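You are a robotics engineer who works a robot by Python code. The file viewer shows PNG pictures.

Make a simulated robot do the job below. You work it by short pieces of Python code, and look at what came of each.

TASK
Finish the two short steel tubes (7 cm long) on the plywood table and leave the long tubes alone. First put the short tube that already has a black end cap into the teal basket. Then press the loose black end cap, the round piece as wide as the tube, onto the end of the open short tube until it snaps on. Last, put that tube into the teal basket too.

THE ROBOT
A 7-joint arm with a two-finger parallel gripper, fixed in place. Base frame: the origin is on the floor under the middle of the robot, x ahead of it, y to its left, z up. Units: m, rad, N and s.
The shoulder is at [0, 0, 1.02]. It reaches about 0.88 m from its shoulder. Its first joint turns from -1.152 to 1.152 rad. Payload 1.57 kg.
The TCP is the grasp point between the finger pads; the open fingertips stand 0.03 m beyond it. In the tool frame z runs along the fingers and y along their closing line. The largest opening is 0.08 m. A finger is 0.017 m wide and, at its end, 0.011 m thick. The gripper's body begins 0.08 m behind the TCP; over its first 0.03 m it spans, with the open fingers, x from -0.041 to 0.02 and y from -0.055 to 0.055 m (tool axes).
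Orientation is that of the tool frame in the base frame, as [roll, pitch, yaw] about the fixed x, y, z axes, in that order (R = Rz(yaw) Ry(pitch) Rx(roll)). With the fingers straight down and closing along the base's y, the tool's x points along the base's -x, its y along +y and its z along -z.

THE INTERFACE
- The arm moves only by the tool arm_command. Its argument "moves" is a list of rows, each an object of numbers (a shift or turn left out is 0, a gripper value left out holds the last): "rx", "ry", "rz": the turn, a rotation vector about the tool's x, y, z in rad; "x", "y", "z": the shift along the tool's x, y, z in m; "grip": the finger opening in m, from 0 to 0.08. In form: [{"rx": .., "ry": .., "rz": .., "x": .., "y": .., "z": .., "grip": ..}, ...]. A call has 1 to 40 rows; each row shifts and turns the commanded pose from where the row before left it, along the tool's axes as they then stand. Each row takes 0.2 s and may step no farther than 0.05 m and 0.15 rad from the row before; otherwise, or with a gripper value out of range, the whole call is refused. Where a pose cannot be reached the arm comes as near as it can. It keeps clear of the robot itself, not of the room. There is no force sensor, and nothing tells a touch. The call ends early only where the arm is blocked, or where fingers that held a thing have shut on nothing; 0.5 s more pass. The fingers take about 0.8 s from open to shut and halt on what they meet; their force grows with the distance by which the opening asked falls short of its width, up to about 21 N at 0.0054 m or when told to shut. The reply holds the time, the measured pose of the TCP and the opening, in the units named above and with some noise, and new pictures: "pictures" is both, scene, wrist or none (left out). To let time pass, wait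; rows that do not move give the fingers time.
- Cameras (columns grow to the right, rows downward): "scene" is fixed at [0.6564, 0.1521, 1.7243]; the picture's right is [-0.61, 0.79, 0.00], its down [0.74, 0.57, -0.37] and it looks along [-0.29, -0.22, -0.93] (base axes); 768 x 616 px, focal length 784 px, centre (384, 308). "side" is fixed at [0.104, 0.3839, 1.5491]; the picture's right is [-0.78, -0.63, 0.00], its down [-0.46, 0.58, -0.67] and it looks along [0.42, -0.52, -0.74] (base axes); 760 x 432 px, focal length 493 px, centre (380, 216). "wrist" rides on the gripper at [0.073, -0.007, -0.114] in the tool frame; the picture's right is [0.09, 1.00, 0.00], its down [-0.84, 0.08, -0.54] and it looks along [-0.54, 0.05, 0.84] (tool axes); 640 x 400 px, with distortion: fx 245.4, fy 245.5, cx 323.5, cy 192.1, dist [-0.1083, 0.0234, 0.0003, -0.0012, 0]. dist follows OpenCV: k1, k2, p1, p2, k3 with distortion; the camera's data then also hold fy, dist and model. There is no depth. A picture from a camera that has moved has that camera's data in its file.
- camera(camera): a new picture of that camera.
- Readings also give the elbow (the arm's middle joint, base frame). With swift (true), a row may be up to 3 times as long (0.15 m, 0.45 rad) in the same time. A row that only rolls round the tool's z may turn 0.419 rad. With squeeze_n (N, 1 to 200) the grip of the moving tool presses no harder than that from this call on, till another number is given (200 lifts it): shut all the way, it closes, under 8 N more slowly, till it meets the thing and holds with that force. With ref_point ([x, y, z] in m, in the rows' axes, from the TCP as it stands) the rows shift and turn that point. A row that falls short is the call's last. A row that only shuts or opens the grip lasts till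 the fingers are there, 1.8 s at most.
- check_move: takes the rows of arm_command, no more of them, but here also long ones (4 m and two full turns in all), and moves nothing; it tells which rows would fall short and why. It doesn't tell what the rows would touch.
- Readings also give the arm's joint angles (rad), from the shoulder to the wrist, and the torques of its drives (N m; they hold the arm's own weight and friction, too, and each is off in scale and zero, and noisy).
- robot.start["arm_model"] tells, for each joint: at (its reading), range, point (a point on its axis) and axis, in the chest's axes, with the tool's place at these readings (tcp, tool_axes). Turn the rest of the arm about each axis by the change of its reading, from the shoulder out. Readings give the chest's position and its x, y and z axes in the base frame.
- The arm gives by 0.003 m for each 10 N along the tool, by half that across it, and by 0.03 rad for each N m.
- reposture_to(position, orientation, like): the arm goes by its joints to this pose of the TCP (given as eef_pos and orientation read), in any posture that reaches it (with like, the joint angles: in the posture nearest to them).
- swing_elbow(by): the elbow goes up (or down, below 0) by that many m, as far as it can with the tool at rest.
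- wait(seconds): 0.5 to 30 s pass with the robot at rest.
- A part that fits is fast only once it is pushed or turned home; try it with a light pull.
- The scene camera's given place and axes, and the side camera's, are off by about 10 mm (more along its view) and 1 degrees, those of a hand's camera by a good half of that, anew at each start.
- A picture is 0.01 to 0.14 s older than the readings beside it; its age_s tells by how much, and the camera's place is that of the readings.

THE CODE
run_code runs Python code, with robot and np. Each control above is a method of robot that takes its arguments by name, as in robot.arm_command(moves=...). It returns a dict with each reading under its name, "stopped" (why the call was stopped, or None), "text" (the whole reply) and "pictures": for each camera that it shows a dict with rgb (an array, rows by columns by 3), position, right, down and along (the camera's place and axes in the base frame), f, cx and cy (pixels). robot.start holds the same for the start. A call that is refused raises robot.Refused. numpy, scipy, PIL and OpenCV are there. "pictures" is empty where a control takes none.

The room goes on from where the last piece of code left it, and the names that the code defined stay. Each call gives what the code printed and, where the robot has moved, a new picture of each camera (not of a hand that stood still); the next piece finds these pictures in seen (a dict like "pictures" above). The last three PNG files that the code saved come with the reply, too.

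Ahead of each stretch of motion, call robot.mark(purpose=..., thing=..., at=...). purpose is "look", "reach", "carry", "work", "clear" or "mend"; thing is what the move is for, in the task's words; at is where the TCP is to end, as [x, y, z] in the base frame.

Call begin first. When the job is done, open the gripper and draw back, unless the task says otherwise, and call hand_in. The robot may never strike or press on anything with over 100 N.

Request:
begin()

```text
The code runs in /workdir/runs/start0.
time_s: 0.0
eef_pos: [0.3468, -0.2794, 1.0349]
orientation: [3.141, 0.0, 3.14]
width: 0.0799
joint angles: [0.677, 0.314, 0.169, 1.497, 0.0, 1.159, -0.677]
joint torques: [-0.35, -7.72, -6.63, -3.39, -0.03, -0.06, -0.03]
elbow: [0.1312, -0.1059, 1.3449]
chest position: [0.0005, -0.0014, 1.0207]
chest axes: [[1.0, 0.0, 0.0], [0.0, 1.0, 0.0], [0.0, 0.0, 1.0]]
at 0 s; pictures: scene, wrist, side
```

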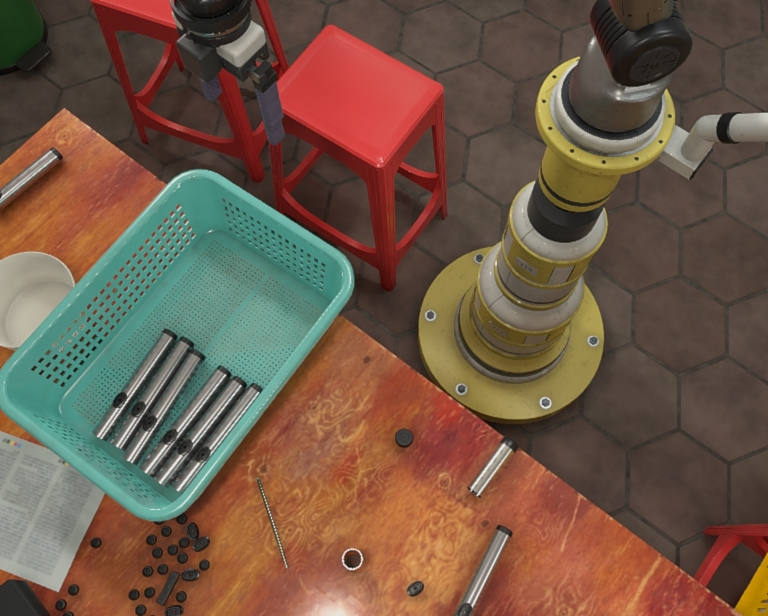

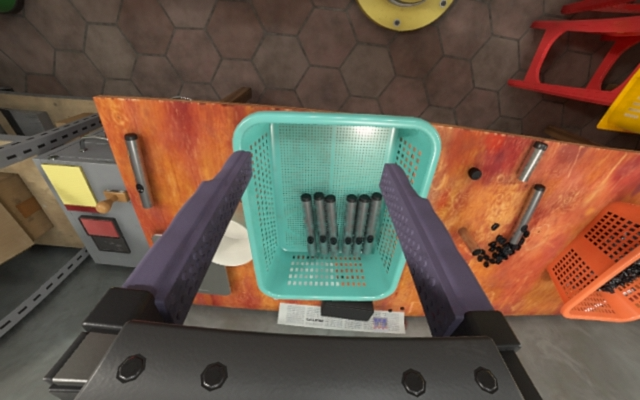

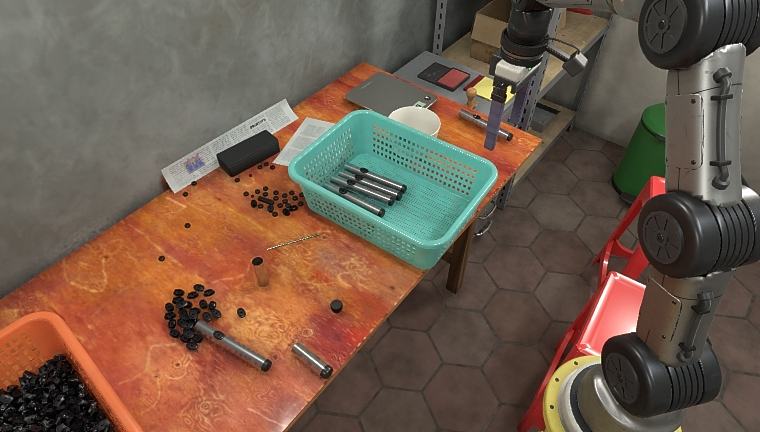

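```python
import cv2, os
from PIL import Image
s=robot.start
print({k:v for k,v in s.items() if k not in('pictures',)})
for k,p in s['pictures'].items():
    print(k,{a:b for a,b in p.items() if a!='rgb'},p['rgb'].shape)
def crop(p,box,sc,name):
    im=p['rgb'] if isinstance(p,dict) else p
    x0,y0,x1,y1=box
    c=cv2.resize(np.ascontiguousarray(im[y0:y1,x0:x1]),None,fx=sc,fy=sc,interpolation=cv2.INTER_CUBIC)
    Image.fromarray(c).save(name)
crop(s['pictures']['scene'],(320,400,560,616),5,'a.png')
crop(s['pictures']['side'],(150,230,370,400),5,'b.png')
print(os.listdir('.'))
```

```text
{'stopped': None, 'text': 'time_s: 0.0\neef_pos: [0.3468, -0.2794, 1.0349]\norientation: [3.141, 0.0, 3.14]\nwidth: 0.0799\njoint angles: [0.677, 0.314, 0.169, 1.497, 0.0, 1.159, -0.677]\njoint torques: [-0.35, -7.72, -6.63, -3.39, -0.03, -0.06, -0.03]\nelbow: [0.1312, -0.1059, 1.3449]\nchest position: [0.0005, -0.0014, 1.0207]\nchest axes: [[1.0, 0.0, 0.0], [0.0, 1.0, 0.0], [0.0, 0.0, 1.0]]', 'time_s': 0.0, 'eef_pos': [0.3468, -0.2794, 1.0349], 'orientation': [3.141, 0.0, 3.14], 'width': 0.0799, 'joint angles': [0.677, 0.314, 0.169, 1.497, 0.0, 1.159, -0.677], 'joint torques': [-0.35, -7.72, -6.63, -3.39, -0.03, -0.06, -0.03], 'elbow': [0.1312, -0.1059, 1.3449], 'chest position': [0.0005, -0.0014, 1.0207], 'chest axes': [[1.0, 0.0, 0.0], [0.0, 1.0, 0.0], [0.0, 0.0, 1.0]], 'arm_model': {'at': [0.67771, 0.31451, 0.16965, 1.49802, -0.00017, 1.15942, -0.67771], 'range': [[-1.11701, 1.11701], [-1.46608, 2.05949], [-0.45379, 1.65806], [0.03491, 2.56563], [-2.86234, 2.86234], [-2.00713, 2.00713], [-3.00197, 3.00197]], 'point': [[0.0, 0.0, -0.118], [0.0, 0.0, 0.0], [0.0445, -0.0358, 0.1757], [0.1313, -0.1057, 0.3259], [0.2066, -0.1663, 0.3151], [0.3476, -0.2798, 0.2361], [0.3476, -0.2798, 0.1701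]], 'axis': [[0.0, 0.0, -1.0], [0.627, 0.779, 0.0], [0.627, 0.779, 0.0], [0.627, 0.779, 0.0], [0.714, -0.5747, -0.3999], [0.627, 0.779, -0.0001], [0.0, -0.0001, -1.0]], 'slides': [False, False, False, False, False, False, False], 'tcp': [0.3476, -0.2798, 0.0151], 'tool_axes': [[-1.0, -0.0001, 0.0], [-0.0001, 1.0, -0.0001], [0.0, -0.0001, -1.0]]}}
scene {'position': array([0.6564, 0.1521, 1.7243]), 'right': array([-0.6114,  0.7913,  0.    ]), 'down': array([ 0.736 ,  0.5687, -0.3672]), 'along': array([-0.2905, -0.2245, -0.9301]), 'f': 783.6, 'cx': 384.0, 'cy': 308.0, 'age_s': 0.06} (616, 768, 3)
wrist {'position': array([ 0.2745, -0.2876,  1.1502]), 'right': array([-9.240e-02,  9.957e-01,  6.000e-04]), 'down': array([0.8376, 0.0773, 0.5408]), 'along': array([ 0.5384,  0.0505, -0.8412]), 'f': 245.4, 'cx': 323.5, 'cy': 192.1, 'fy': 245.5, 'dist': array([-0.1083,  0.0234,  0.0003, -0.0012,  0.    ]), 'model': 'radial', 'age_s': 0.023} (400, 640, 3)
side {'position': array([0.104 , 0.3839, 1.5491]), 'right': array([-0.7805, -0.6252,  0.    ]), 'down': array([-0.4649,  0.5803, -0.6686]), 'along': array([ 0.418 , -0.5218, -0.7436]), 'f': 492.9, 'cx': 380.0, 'cy': 216.0, 'age_s': 0.061} (432, 760, 3)
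['now.json', '.link', '.new', 'a.png', '.mark', '.shown', 'printed.txt', 'pics', 'b.png']
at 0 s; pictures: a.png, b.png
```

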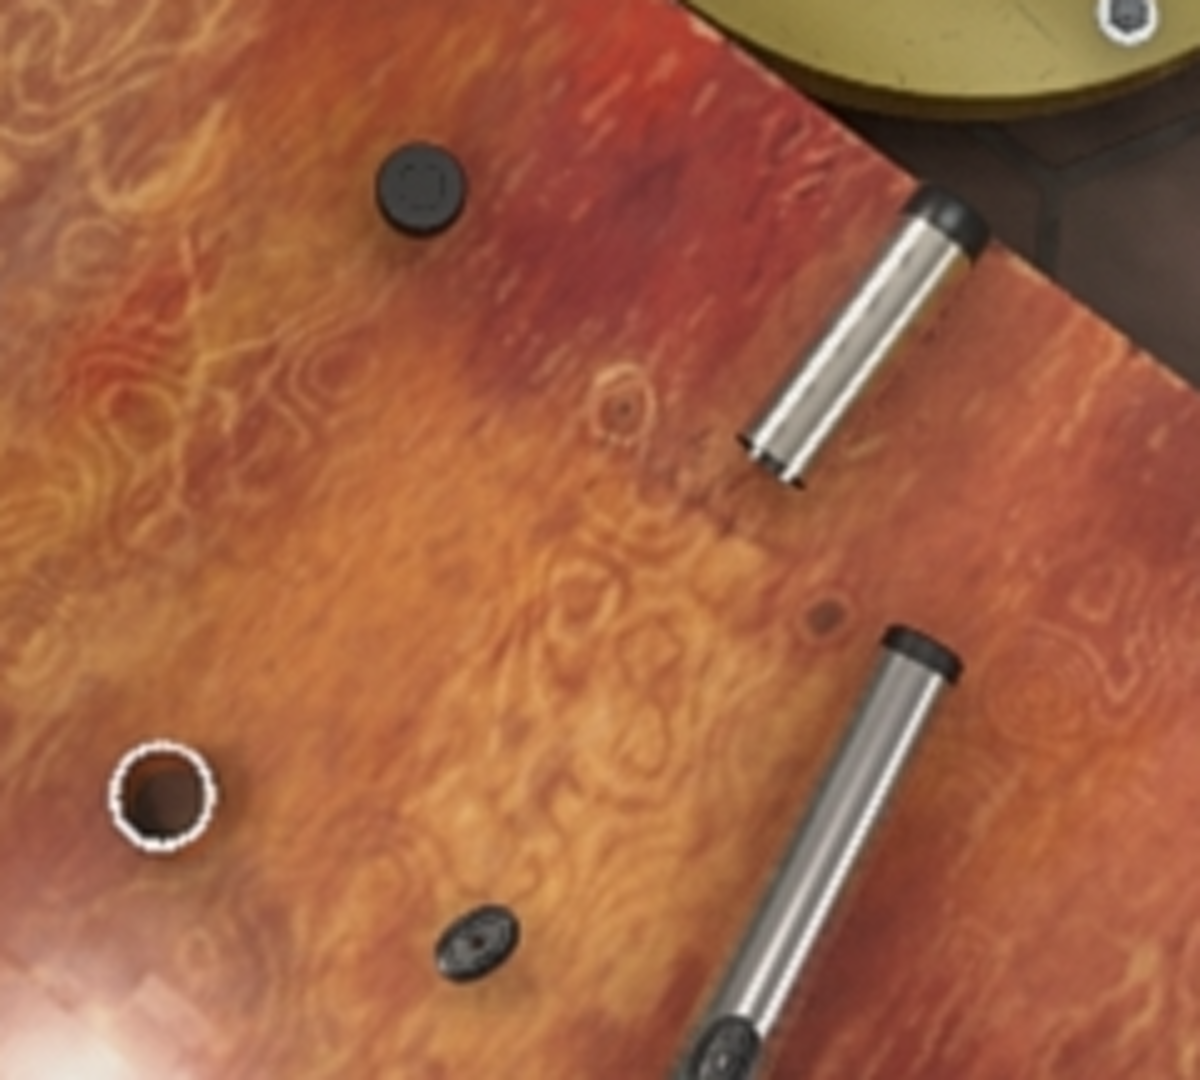

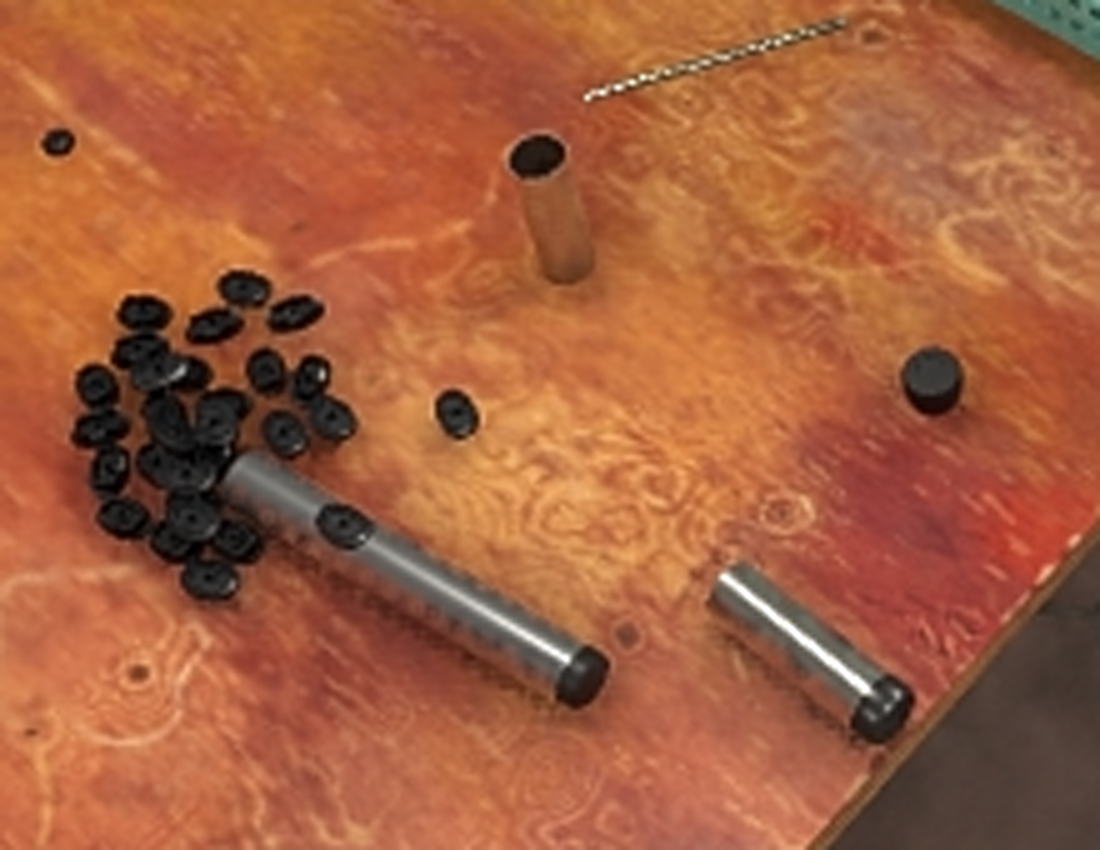

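```python
from scipy.spatial.transform import Rotation as Rot
def ray(p,uv):
    u,v=uv
    if 'dist' in p:
        K=np.array([[p['f'],0,p['cx']],[0,p['fy'],p['cy']],[0,0,1]])
        x,y=cv2.undistortPointsIter(np.array([[[u,v]]],float),K,np.array(p['dist']),None,None,(3,50,1e-9))[0,0]
    else: x,y=(u-p['cx'])/p['f'],(v-p['cy'])/p['f']
    d=p['along']+x*p['right']+y*p['down']
    return np.array(p['position']),d/np.linalg.norm(d)
def proj(p,X):
    X=np.atleast_2d(X)-p['position']
    c=np.stack([X@p['right'],X@p['down'],X@p['along']],1)
    if 'dist' in p:
        K=np.array([[p['f'],0,p['cx']],[0,p['fy'],p['cy']],[0,0,1]])
        return cv2.projectPoints(c,np.zeros(3),np.zeros(3),K,np.array(p['dist']))[0][:,0]
    return c[:,:2]/c[:,2:]*p['f']+[p['cx'],p['cy']]
def tri(obs):
    A=np.zeros((3,3));b=np.zeros(3);R=[ray(p,uv) for p,uv in obs]
    for o,d in R:
        M=np.eye(3)-np.outer(d,d);A+=M;b+=M@o
    X=np.linalg.solve(A,b)
    return X,[round(float(np.linalg.norm(np.cross(X-o,d))),4) for o,d in R]
def onz(p,uv,z):
    o,d=ray(p,uv);return o+d*(z-o[2])/d[2]
P=s['pictures'];S,D,W=P['scene'],P['side'],P['wrist']
def cs(u,v):return (320+u/5-.4,400+v/5-.4)
def cd(u,v):return (150+u/5-.4,230+v/5-.4)
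pts={'cap':(cs(421,186),cd(932,372)),'tubetop':(cs(162,796),cd(537,156)),'oval':(cs(477,941),cd(457,411)),'knot1':(cs(622,407),cd(783,513)),'knot2':(cs(824,616),cd(627,634)),
'shortcap':(cs(947,218),cd(882,708)),'shortend':(cs(772,460),cd(728,584)),'longcap':(cs(921,655),cd(582,677)),'longoval':(cs(724,1056),cd(344,524))}
np.set_printoptions(precision=4,suppress=True)
for k,(a,b) in pts.items(): print(k,*tri([(S,a),(D,b)]))
crop(W,(420,110,600,290),6,'a.png')
crop(S,(0,150,380,540),3,'b.png')
crop(D,(270,90,520,290),4,'c.png')
```

```text
cap [0.4764 0.0462 0.7525] [0.0033, 0.0033]
tubetop [0.6316 0.09   0.8033] [0.0039, 0.0039]
oval [0.6098 0.1648 0.7402] [0.0039, 0.0039]
knot1 [0.4868 0.1176 0.7353] [0.0033, 0.0033]
knot2 [0.4971 0.1863 0.7343] [0.003, 0.003]
shortcap [0.4018 0.1546 0.7505] [0.003, 0.003]
shortend [0.4766 0.1543 0.7479] [0.0028, 0.0028]
longcap [0.492  0.2097 0.7455] [0.0029, 0.0029]
longoval [0.5956 0.2247 0.756 ] [0.0038, 0.0038]
at 0 s; pictures: a.png, b.png, c.png
```

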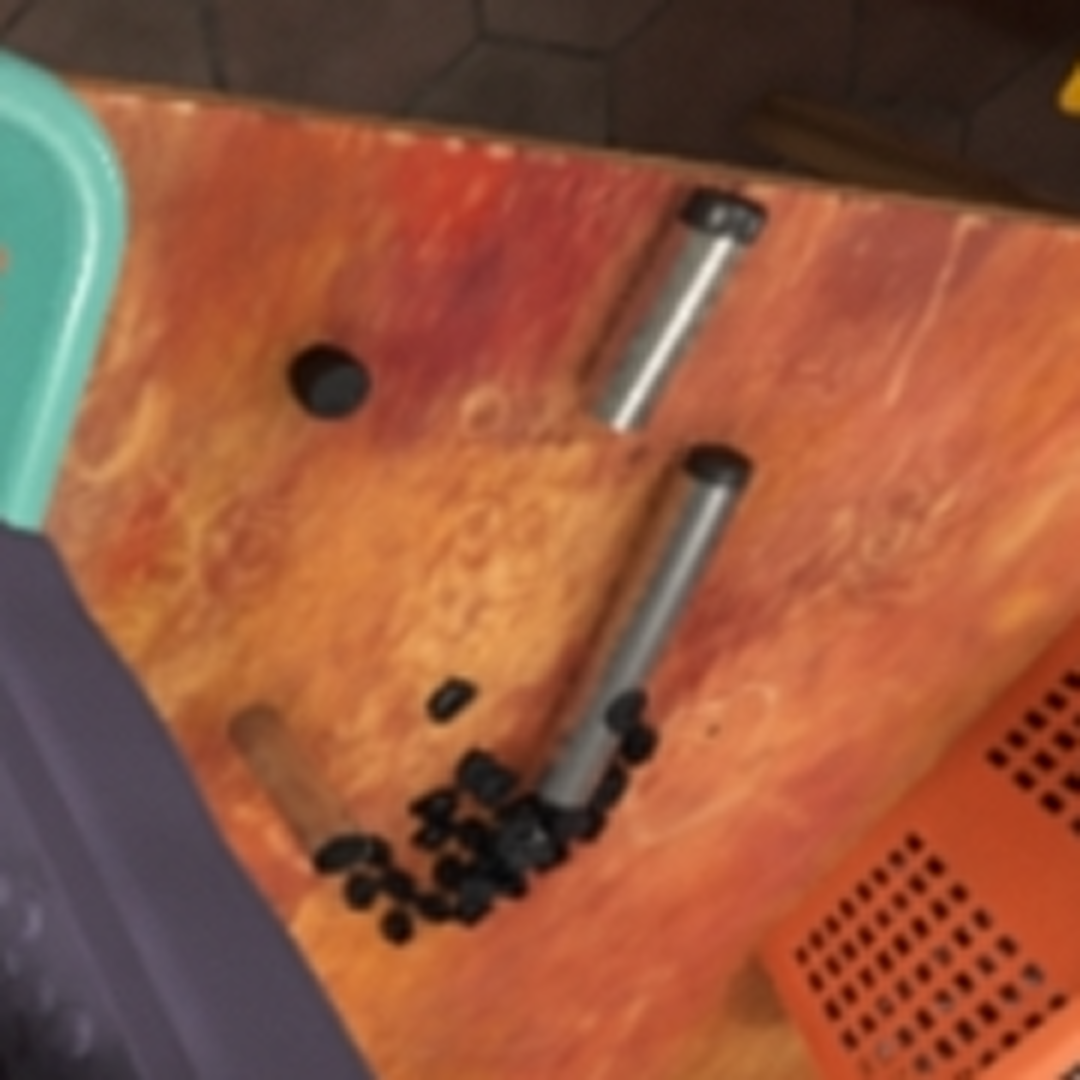

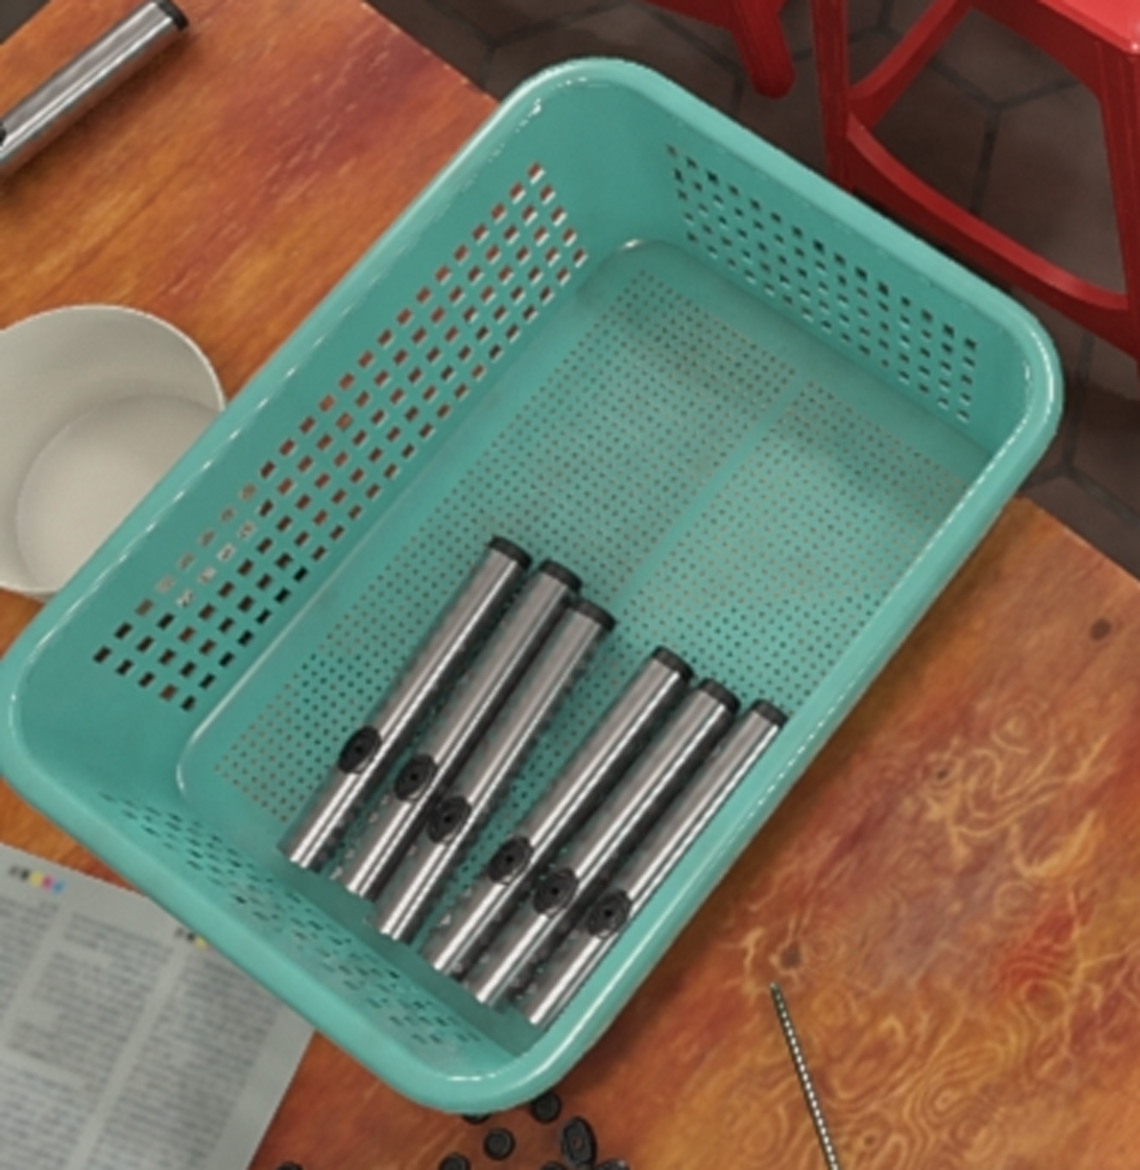

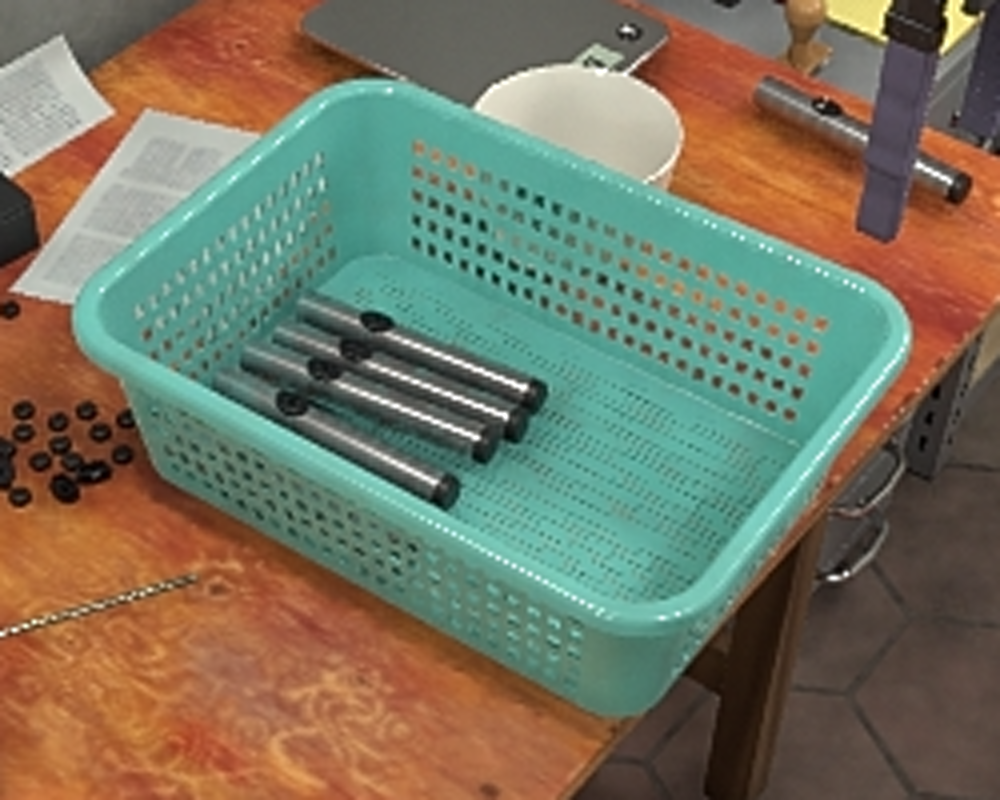

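```python
def bs(u,v):return (u/3-.33,150+v/3-.33)
def bd(u,v):return (270+u/4-.375,90+v/4-.375)
for k,(a,b) in {'ov1':(bs(360,749),bd(376,321)),'ov2':(bs(414,777),bd(354,351)),'ov3':(bs(448,818),bd(324,368)),'ov4':(bs(510,860),bd(291,404)),'hole1':(bs(535,171),bd(822,324)),'hole2':(bs(101,655),bd(419,148)),'hole3':(bs(580,257),bd(790,414)),'c1':(bs(510,552),bd(535,395)),'c4':(bs(671,663),bd(444,490))}.items(): print(k,*tri([(S,a),(D,b)]))
for z in (0.84,0.85,0.86):
    print(z,[onz(S,bs(*q),z)[:2] for q in [(590,65),(1050,370),(480,1100),(5,720)]],[onz(D,bd(*q),z)[:2] for q in [(903,320),(645,625),(82,320),(365,85)]])
print([onz(S,bs(*q),0.738)[:2] for q in [(640,255),(990,460),(795,385),(190,780),(620,605)]])
r=robot.camera(camera='wrist');print(r.keys(),r['text'])
R0=np.diag([-1.,1,-1])
def Rof(r):return Rot.from_euler('xyz',r['orientation']).as_matrix()
am=s['arm_model']
cmd={'p':np.array(am['tcp'])+[0,0,1.02],'R':R0.copy(),'g':0.08}
def rows_from(poses):
    p,R=cmd['p'],cmd['R'];rows=[]
    for q,Q,g in poses:
        d=R.T@(q-p);w=Rot.from_matrix(R.T@Q).as_rotvec()
        row=dict(zip(('x','y','z','rx','ry','rz'),map(float,[*d,*w])))
        if g is not None: row['grip']=float(g)
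        rows.append(row);p,R=q,Q
    return rows
def plan(wps,R=None,g=None,step=0.045,rstep=0.12,blend=0.04,n=None):
    pts=[cmd['p']]+[np.array(w,float) for w in wps]
    dense=[pts[0]]
    for i in range(1,len(pts)-1):
        a,b,c=pts[i-1:i+2];la=np.linalg.norm(a-b);lc=np.linalg.norm(c-b)
        A=b+(a-b)/la*min(blend,la*.5);C=b+(c-b)/lc*min(blend,lc*.5)
        dense+=[(1-t)**2*A+2*t*(1-t)*b+t*t*C for t in np.linspace(0,1,12)]
    dense=np.array(dense+[pts[-1]]);L=np.r_[0,np.cumsum(np.linalg.norm(np.diff(dense,axis=0),axis=1)+1e-12)]
    R=cmd['R'] if R is None else R
    w=Rot.from_matrix(cmd['R'].T@R).as_rotvec()
    if n is None: n=int(np.ceil(max(L[-1]/step,np.linalg.norm(w)/rstep)))+1
    wt=np.ones(n)
    if n>2: wt[0]=wt[-1]=.5
    T=np.cumsum(wt)/wt.sum()
    return [(np.array([np.interp(t*L[-1],L,dense[:,k]) for k in range(3)]),cmd['R']@Rot.from_rotvec(w*t).as_matrix(),g) for t in T]
log=[]
def go(poses,pictures='wrist',**kw):
    r=robot.arm_command(moves=rows_from(poses),pictures=pictures,**kw)
    cmd['p'],cmd['R']=poses[-1][0].copy(),poses[-1][1].copy()
    print(r['text']);print('cmd',cmd['p'],'err',np.array(r['eef_pos'])-cmd['p'],Rot.from_matrix(Rof(r)@cmd['R'].T).as_rotvec(),r['stopped'])
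    log.append((r,dict(cmd)));return r
print(robot.check_move(moves=rows_from(plan([(0.41,0.04,0.96),(0.44,0.154,0.86),(0.44,0.154,0.77)])))['text'])
```

```text
ov1 [ 0.6607 -0.2588  0.7697] [0.0064, 0.0064]
ov2 [ 0.6556 -0.2332  0.7677] [0.0066, 0.0066]
ov3 [ 0.6592 -0.2102  0.7688] [0.0058, 0.0058]
ov4 [ 0.6563 -0.1787  0.7662] [0.0059, 0.0059]
hole1 [ 0.4307 -0.3569  0.8285] [0.0045, 0.0045]
hole2 [ 0.696  -0.3422  0.8277] [0.0062, 0.0062]
hole3 [ 0.4346 -0.3464  0.7656] [0.0045, 0.0045]
c1 [ 0.5576 -0.2747  0.7602] [0.0055, 0.0055]
c4 [ 0.5522 -0.1855  0.76  ] [0.0056, 0.0056]
0.84 [array([ 0.3782, -0.3719]), array([ 0.3694, -0.1233]), array([ 0.7254, -0.1059]), array([ 0.7338, -0.3517])] [array([ 0.3947, -0.369 ]), array([ 0.3837, -0.1145]), array([ 0.7333, -0.0978]), array([ 0.7499, -0.3492])]
0.85 [array([ 0.3814, -0.366 ]), array([ 0.3726, -0.1202]), array([ 0.7246, -0.103 ]), array([ 0.7329, -0.346 ])] [array([ 0.3906, -0.3584]), array([ 0.3797, -0.1075]), array([ 0.7244, -0.091 ]), array([ 0.7408, -0.3388])]
0.86 [array([ 0.3845, -0.36  ]), array([ 0.3759, -0.1171]), array([ 0.7239, -0.1001]), array([ 0.7321, -0.3403])] [array([ 0.3865, -0.3478]), array([ 0.3758, -0.1005]), array([ 0.7155, -0.0842]), array([ 0.7317, -0.3285])]
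[array([ 0.4076, -0.3438]), array([ 0.3876, -0.1487]), array([ 0.4135, -0.2428]), array([ 0.7123, -0.3269]), array([ 0.541 , -0.2344])]
dict_keys(['stopped', 'text', 'taken', 'pictures']) taken
every row is in reach
at 0 s; pictures: scene, wrist, side
```

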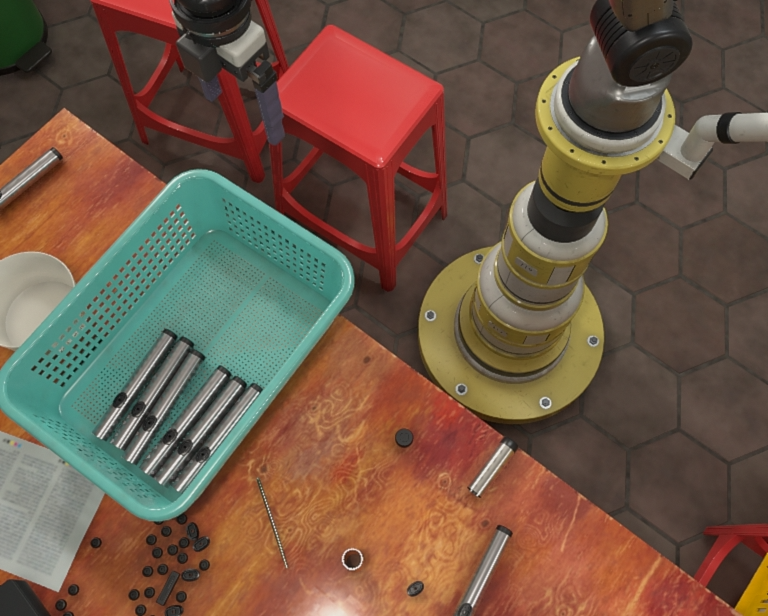

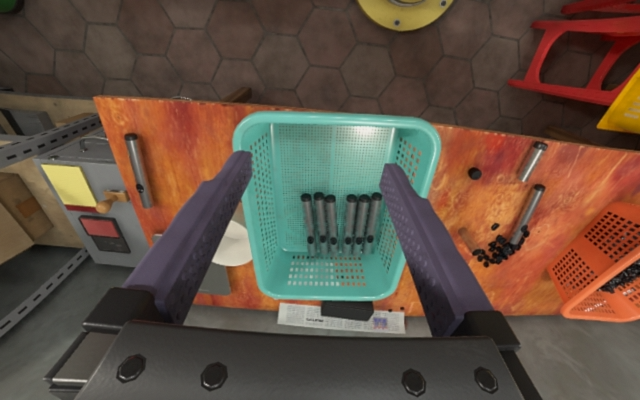

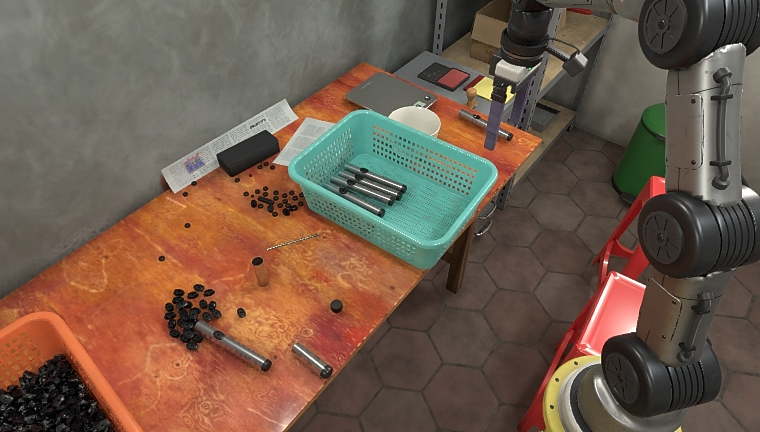

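```python
def avg(cam,n=6):
    ps=[robot.camera(camera=cam)['pictures'][cam] for _ in range(n)]
    p=dict(ps[-1]);p['rgb']=np.mean([q['rgb'] for q in ps],0).round().astype(np.uint8)
    for k in('position','right','down','along'):p[k]=np.mean([q[k] for q in ps],0)
    p['sd']=np.std([q['position'] for q in ps],0)
    return p
views={}
def snap(name,r,n=4):
    views[name]={c:avg(c,n) for c in('wrist','scene','side')};views[name]['r']=r;views[name]['cmd']=dict(cmd);return views[name]
snap('v0',s)
robot.mark(purpose='reach',thing='short tube with the black end cap',at=[0.44,0.154,0.77])
r=go(plan([(0.425,0.10,0.94),(0.44,0.154,0.85)],g=0.055,blend=0.08))
v=snap('v1',r);print(v['wrist']['sd'])
crop(v['wrist'],(120,20,520,300),3,'a.png')
```

```text
time_s: 3.1
eef_pos: [0.4411, 0.1531, 0.8487]
orientation: [-3.14, 0.0, 3.14]
width: 0.055
joint angles: [-0.337, 0.518, 0.387, 1.52, -0.002, 0.714, 0.339]
joint torques: [-0.09, -9.36, -6.56, -2.77, 0.11, -0.15, -0.04]
elbow: [0.2426, 0.0829, 1.2702]
joints allow a turn about the tool's z of: [2.618, -3.316]
chest position: [0.0005, -0.0014, 1.0207]
chest axes: [[1.0, 0.0, 0.0], [0.0, 1.0, 0.0], [0.0, 0.0, 1.0]]
cmd [0.44  0.154 0.85 ] err [ 0.0011 -0.0009 -0.0013] [-0.0016  0.     -0.0016] None
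[0. 0. 0.]
at 3 s; pictures: scene, wrist, side, a.png
```

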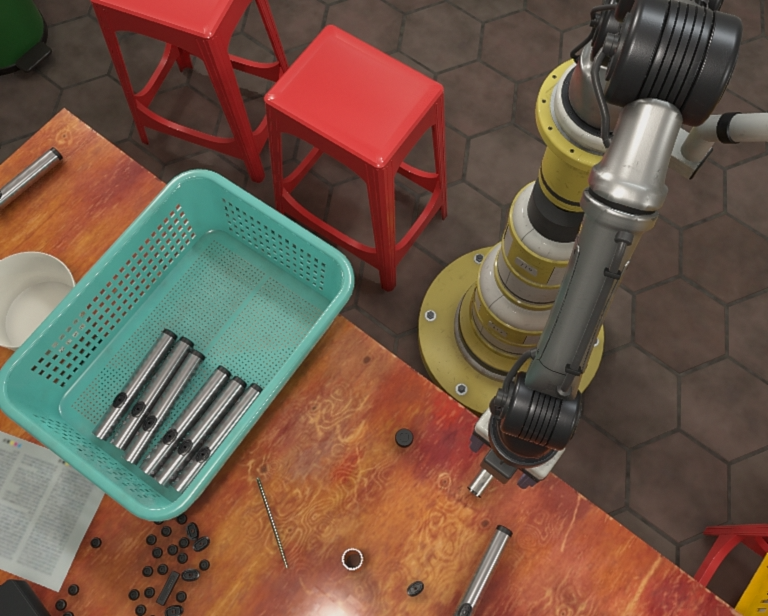

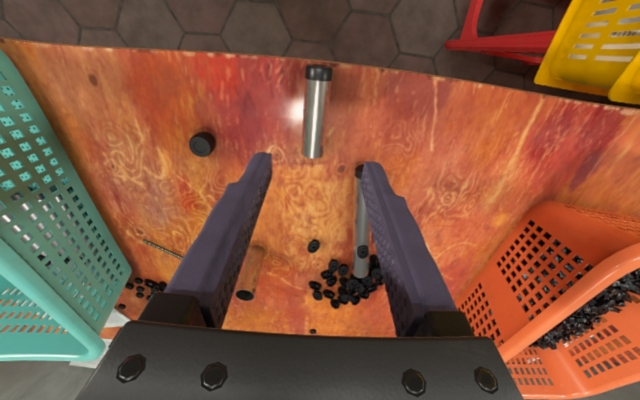

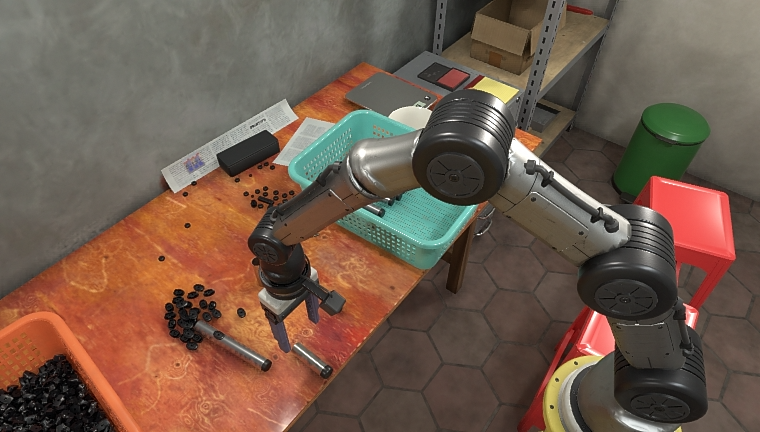

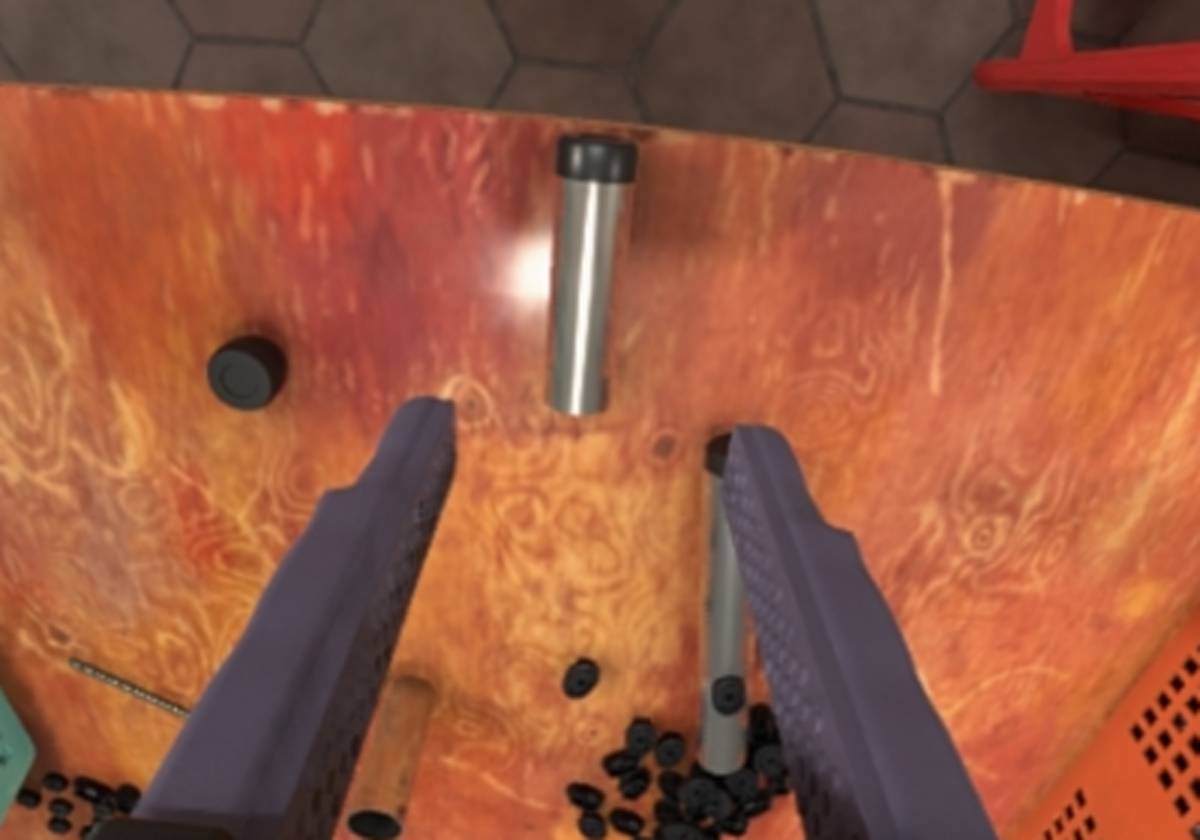

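```python
from scipy.optimize import least_squares
X0,X1,Y0,Y1,RES=0.38,0.85,-0.65,0.42,0.001
gx,gy=np.meshgrid(np.arange(X0,X1,RES),np.arange(Y0,Y1,RES),indexing='ij')
def fproj(p,X):
    X=np.atleast_2d(X)-p['position'];z=X@p['along'];x=X@p['right']/z;y=X@p['down']/z
    if 'dist' in p:
        k1,k2,p1,p2,k3=p['dist'];r2=x*x+y*y;f=1+k1*r2+k2*r2*r2
        x,y=x*f+2*p1*x*y+p2*(r2+2*x*x),y*f+p1*(r2+2*y*y)+2*p2*x*y
    return np.stack([x*p['f']+p['cx'],y*p.get('fy',p['f'])+p['cy']],1)
def ortho(p,z):
    uv=fproj(p,np.stack([gx.ravel(),gy.ravel(),np.full(gx.size,z)],1)).astype(np.float32).reshape(*gx.shape,2)
    return cv2.remap(p['rgb'],uv[...,0],uv[...,1],cv2.INTER_CUBIC)
O={k:ortho(views[k[0]][k[1]],0.735) for k in [('v0','scene'),('v0','side'),('v0','wrist'),('v1','wrist')]}
o=list(O.values());Image.fromarray(np.vstack([np.hstack(o[:2]),np.hstack(o[2:])])).save('a.png')
for n in views:
    r=views[n]['r'];w=views[n]['wrist'];R=Rof(r)
    print(R.T@(w['position']-r['eef_pos']),R.T@w['right'],R.T@w['along'],w['position'])
    w=r['pictures']['wrist'];print(R.T@(w['position']-r['eef_pos']),R.T@w['right'],R.T@w['along'],w['position'])
crop(views['v1']['wrist'],(170,50,410,200),5,'b.png')
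crop(views['v1']['side'],(240,270,360,390),8,'c.png')
```

```text
[ 0.0723 -0.0082 -0.1153] [ 0.094   0.9956 -0.    ] [-0.5383  0.0509  0.8412] [ 0.2745 -0.2876  1.1502]
[ 0.0723 -0.0082 -0.1153] [ 0.094   0.9956 -0.    ] [-0.5383  0.0509  0.8412] [ 0.2745 -0.2876  1.1502]
[ 0.074  -0.007  -0.1153] [0.0924 0.9958 0.0011] [-0.5403  0.0492  0.84  ] [0.3671 0.1464 0.964 ]
[ 0.074  -0.007  -0.1153] [0.0924 0.9958 0.0011] [-0.5403  0.0492  0.84  ] [0.3671 0.1464 0.964 ]
at 3 s; pictures: b.png, c.png
```

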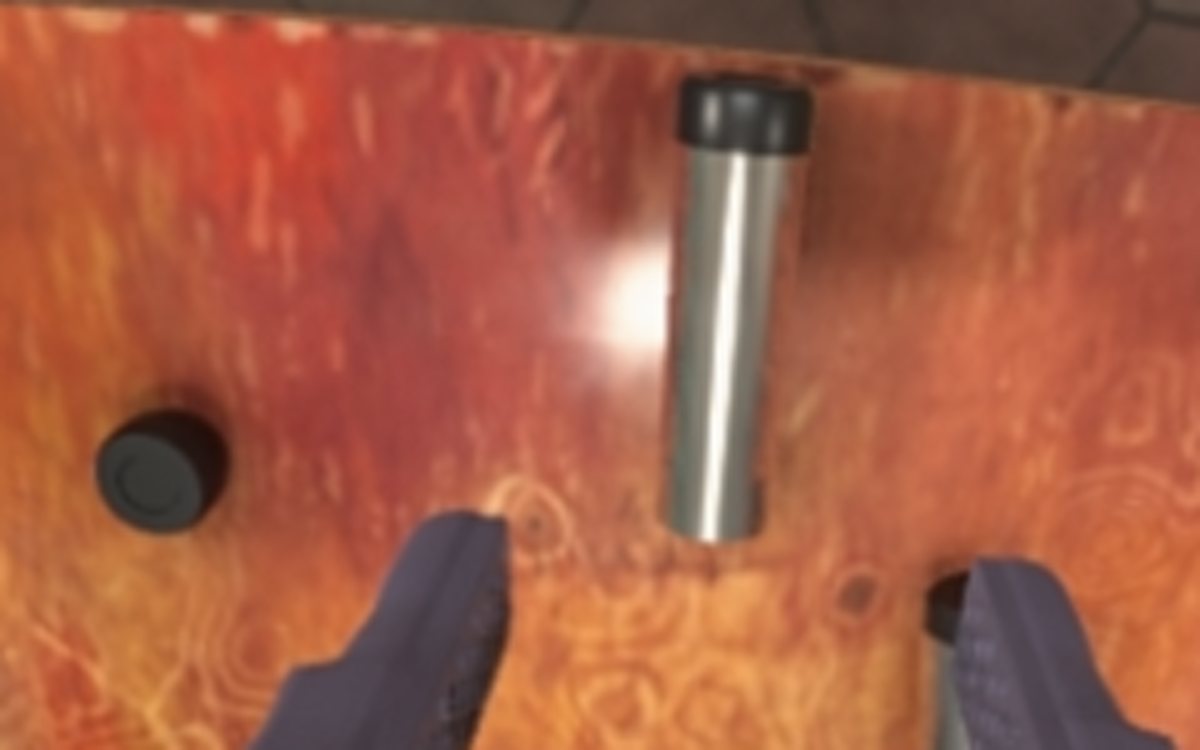

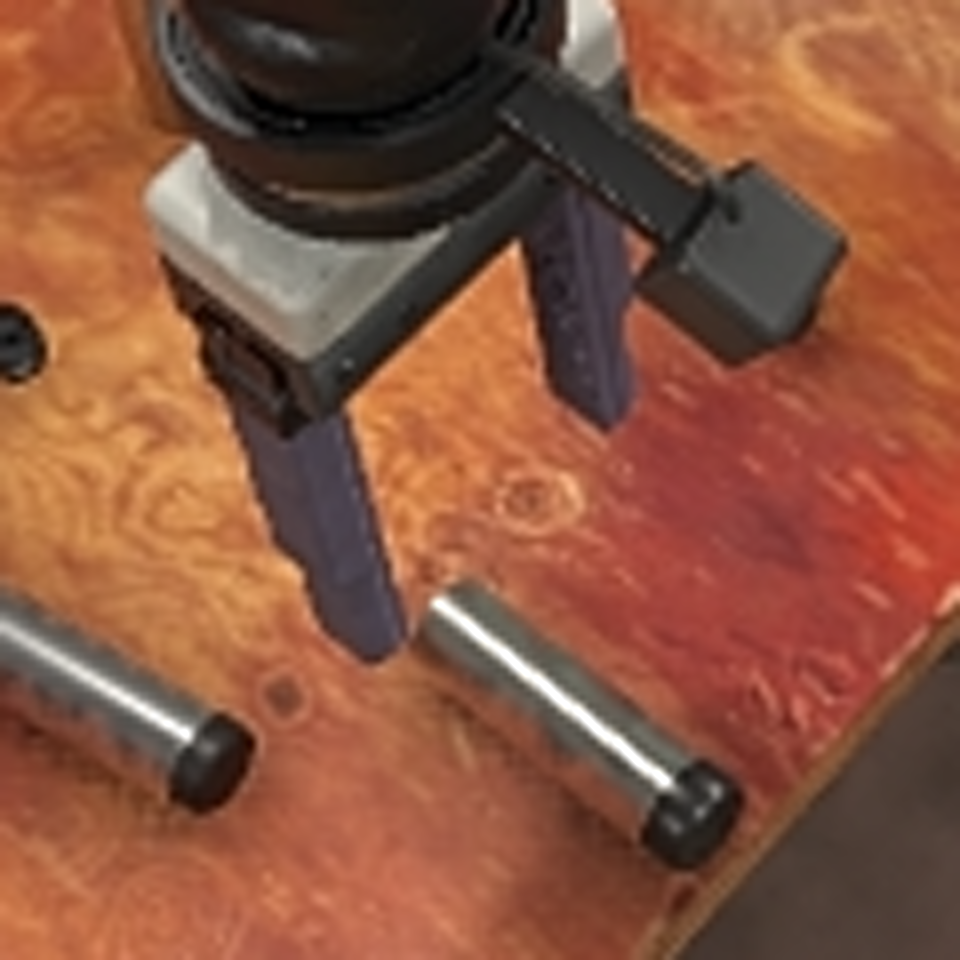

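```python
def corr(p,c,x):
    i={'wrist':0,'scene':6,'side':12}[c];d=x[i:i+6]
    C=np.stack([p['right'],p['down'],p['along']],1);U,_,Vt=np.linalg.svd(C);C=U@Vt
    q=dict(p);q['position']=p['position']+C@d[:3];C=C@Rot.from_rotvec(d[3:]).as_matrix()
    q['right'],q['down'],q['along']=C.T;return q
def cam(n,c,x=None):return corr(views[n][c],c,cal if x is None else x)
def feat(im):
    f=im.astype(np.float32);f=f[...,1]+.3*f[...,0]
    return cv2.GaussianBlur(f,(0,0),1.2)-cv2.GaussianBlur(f,(0,0),6)
def wood(im):
    f=im.astype(float);m=(f[...,0]>f[...,1]*1.15)&(f[...,0]>f[...,2]*1.3)&(f[...,0]>80)
    m&=(gx>0.40)&(gy<0.36)
    return cv2.erode(m.astype(np.uint8),np.ones((9,9)))
def match(a,b,sr=14,h=16,thr=0.65,st=14):
    pa,pb=cam(*a),cam(*b);z=cal[18];A,B=ortho(pa,z),ortho(pb,z);fa,fb=feat(A),feat(B);ma,mb=wood(A),wood(B);out=[]
    for i in range(h+sr,gx.shape[0]-h-sr,st):
        for j in range(h+sr,gx.shape[1]-h-sr,st):
            if ma[i-h:i+h+1,j-h:j+h+1].mean()<.99:continue
            c=cv2.matchTemplate(fb[i-h-sr:i+h+sr+1,j-h-sr:j+h+sr+1],fa[i-h:i+h+1,j-h:j+h+1],cv2.TM_CCOEFF_NORMED)
            u,v=np.unravel_index(c.argmax(),c.shape)
            if c[u,v]<thr or min(u,v)==0 or max(u,v)==2*sr:continue
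            if mb[i+u-sr-h:i+u-sr+h+1,j+v-sr-h:j+v-sr+h+1].mean()<.99:continue
            du=.5*(c[u-1,v]-c[u+1,v])/(c[u-1,v]-2*c[u,v]+c[u+1,v]);dv=.5*(c[u,v-1]-c[u,v+1])/(c[u,v-1]-2*c[u,v]+c[u,v+1])
            Xa=np.array([gx[i,j],gy[i,j],z]);Xb=Xa+RES*np.array([u-sr+du,v-sr+dv,0])
            out.append((fproj(pa,Xa)[0],fproj(pb,Xb)[0]))
    print(a,b,len(out));return (a,b,np.array([o[0] for o in out]),np.array([o[1] for o in out]))
def norm(p,uv):
    uv=np.atleast_2d(np.array(uv,float))
    if 'dist' in p:
        K=np.array([[p['f'],0,p['cx']],[0,p['fy'],p['cy']],[0,0,1]])
        return cv2.undistortPointsIter(uv[:,None].copy(),K,np.array(p['dist']),None,None,(3,50,1e-9))[:,0]
    return (uv-[p['cx'],p['cy']])/p['f']
def onzv(p,uv,z):
    n=norm(p,uv);d=p['along']+n[:,:1]*p['right']+n[:,1:]*p['down'];return p['position']+d*((z-p['position'][2])/d[:,2:])
known=[] # (view,cam,X,uv,sigma)
free=[]  # list of [(view,cam,uv)]
def resid(x):
    o=[x[:3]/.004,x[3:6]/.007,x[6:9]/[.008,.008,.014],x[9:12]/.013,x[12:15]/[.008,.008,.014],x[15:18]/.013]
    for a,b,ua,ub in M:
        if len(ua): o.append(((onzv(cam(*a,x),ua,x[18])-onzv(cam(*b,x),ub,x[18]))[:,:2]/.0008).ravel())
    for n,c,X,uv,sg in known:o.append((fproj(cam(n,c,x),X)[0]-uv)/sg)
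    for ob in free:
        cs_=[(cam(n,c,x),uv) for n,c,uv in ob];X,_=tri(cs_)
        for p,uv in cs_:o.append((fproj(p,X)[0]-uv)/.5)
    return np.concatenate(o)
def fit():
    global cal
    f=least_squares(resid,cal,loss='soft_l1',x_scale=.01);cal=f.x
    sd=np.sqrt(np.diag(np.linalg.inv(f.jac.T@f.jac)))
    print(cal[:6],cal[6:12],cal[12:18],cal[18]);print('sd',sd[:6],sd[18],'med',np.median(np.abs(f.fun)))
cal=np.r_[np.zeros(18),.735]
free=[[('v0','scene',a),('v0','side',b)] for a,b in [pts['tubetop'],(bs(535,171),bd(822,324)),(bs(101,655),bd(419,148)),(bs(580,257),bd(790,414)),(bs(360,749),bd(376,321))]]
pairs=[(('v0','scene'),('v0','side')),(('v0','scene'),('v0','wrist')),(('v0','scene'),('v1','wrist')),(('v0','side'),('v1','wrist')),(('v0','side'),('v0','wrist')),(('v0','wrist'),('v1','wrist'))]
for sr in (20,5):
    M=[match(a,b,sr=sr) for a,b in pairs];fit()
w=cam('v1','wrist');T=views['v1']['cmd']['p']
for c in ('wrist','side'):
  for sy in(-1,1):
    X=T+np.array([-.0085,sy*.0275,-.03])
    print(c,fproj(views['v1'][c],X),fproj(cam('v1',c),X))
```

```text
('v0', 'scene') ('v0', 'side') 321
('v0', 'scene') ('v0', 'wrist') 188
('v0', 'scene') ('v1', 'wrist') 184
('v0', 'side') ('v1', 'wrist') 204
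('v0', 'side') ('v0', 'wrist') 1
('v0', 'wrist') ('v1', 'wrist') 143
[ 0.0003  0.0027  0.0028 -0.0019  0.0047 -0.0003] [ 0.0049 -0.014   0.0017 -0.0076 -0.0098 -0.0052] [ 0.0058 -0.0004 -0.0033  0.0007  0.0116  0.0049] 0.7276169048489913
sd [0.0036 0.0044 0.0047 0.0005 0.0002 0.0003] 0.004544409831864602 med 0.130136095406342
('v0', 'scene') ('v0', 'side') 308
('v0', 'scene') ('v0', 'wrist') 240
('v0', 'scene') ('v1', 'wrist') 205
('v0', 'side') ('v1', 'wrist') 321
('v0', 'side') ('v0', 'wrist') 316
('v0', 'wrist') ('v1', 'wrist') 157
[ 0.0003  0.0028  0.0026 -0.003   0.0048 -0.0008] [ 0.0061 -0.0146  0.0017 -0.0084 -0.0111 -0.0053] [ 0.0053  0.0007 -0.0026  0.002   0.0116  0.0048] 0.7281319177239074
sd [0.0036 0.0044 0.0046 0.0003 0.0001 0.0001] 0.004488119429043353 med 0.12801978958957955
wrist [[283.6449 151.4538]] [[281.3177 145.4146]]
wrist [[369.1764 158.7743]] [[368.2821 153.0667]]
side [[322.6194 328.6267]] [[314.2888 329.3597]]
side [[298.9207 352.7948]] [[290.5709 353.6704]]
at 3 s; pictures: none, as the robot has not moved
```

```python
def zoom(p,box,sc,marks=(),gam=1.0,lines=()):
    x0,y0,x1,y1=box
    c=cv2.resize(np.ascontiguousarray(p['rgb'][y0:y1,x0:x1]),None,fx=sc,fy=sc,interpolation=cv2.INTER_CUBIC)
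    c=(255*(c/255.)**gam).astype(np.uint8)
    f=lambda X:np.round(((fproj(p,X)-[x0,y0]+.5)*sc-.5)).astype(np.int32)
    for X in marks: cv2.circle(c,tuple(map(int,f(X)[0])),3,(0,255,0),-1)
    for L in lines: cv2.polylines(c,[f(np.array(L))],False,(0,255,255),1,cv2.LINE_AA)
    return c
def save(n,*ims):
    h=max(i.shape[0] for i in ims);Image.fromarray(np.hstack([np.pad(i,((0,h-i.shape[0]),(0,0),(0,0))) for i in ims])).save(n)
save('a.png',zoom(cam('v0','scene'),(190,60,300,160),7,gam=.6),zoom(cam('v0','side'),(470,80,530,160),9,gam=.6))
Image.fromarray(np.vstack([zoom(cam('v0','wrist'),(200,135,440,235),6,gam=.6),zoom(cam('v1','wrist'),(200,135,440,235),6,gam=.6)])).save('b.png')
save('c.png',zoom(cam('v1','side'),(265,295,330,360),14,gam=.6))
```

```text
at 3 s; pictures: a.png, b.png, c.png
```

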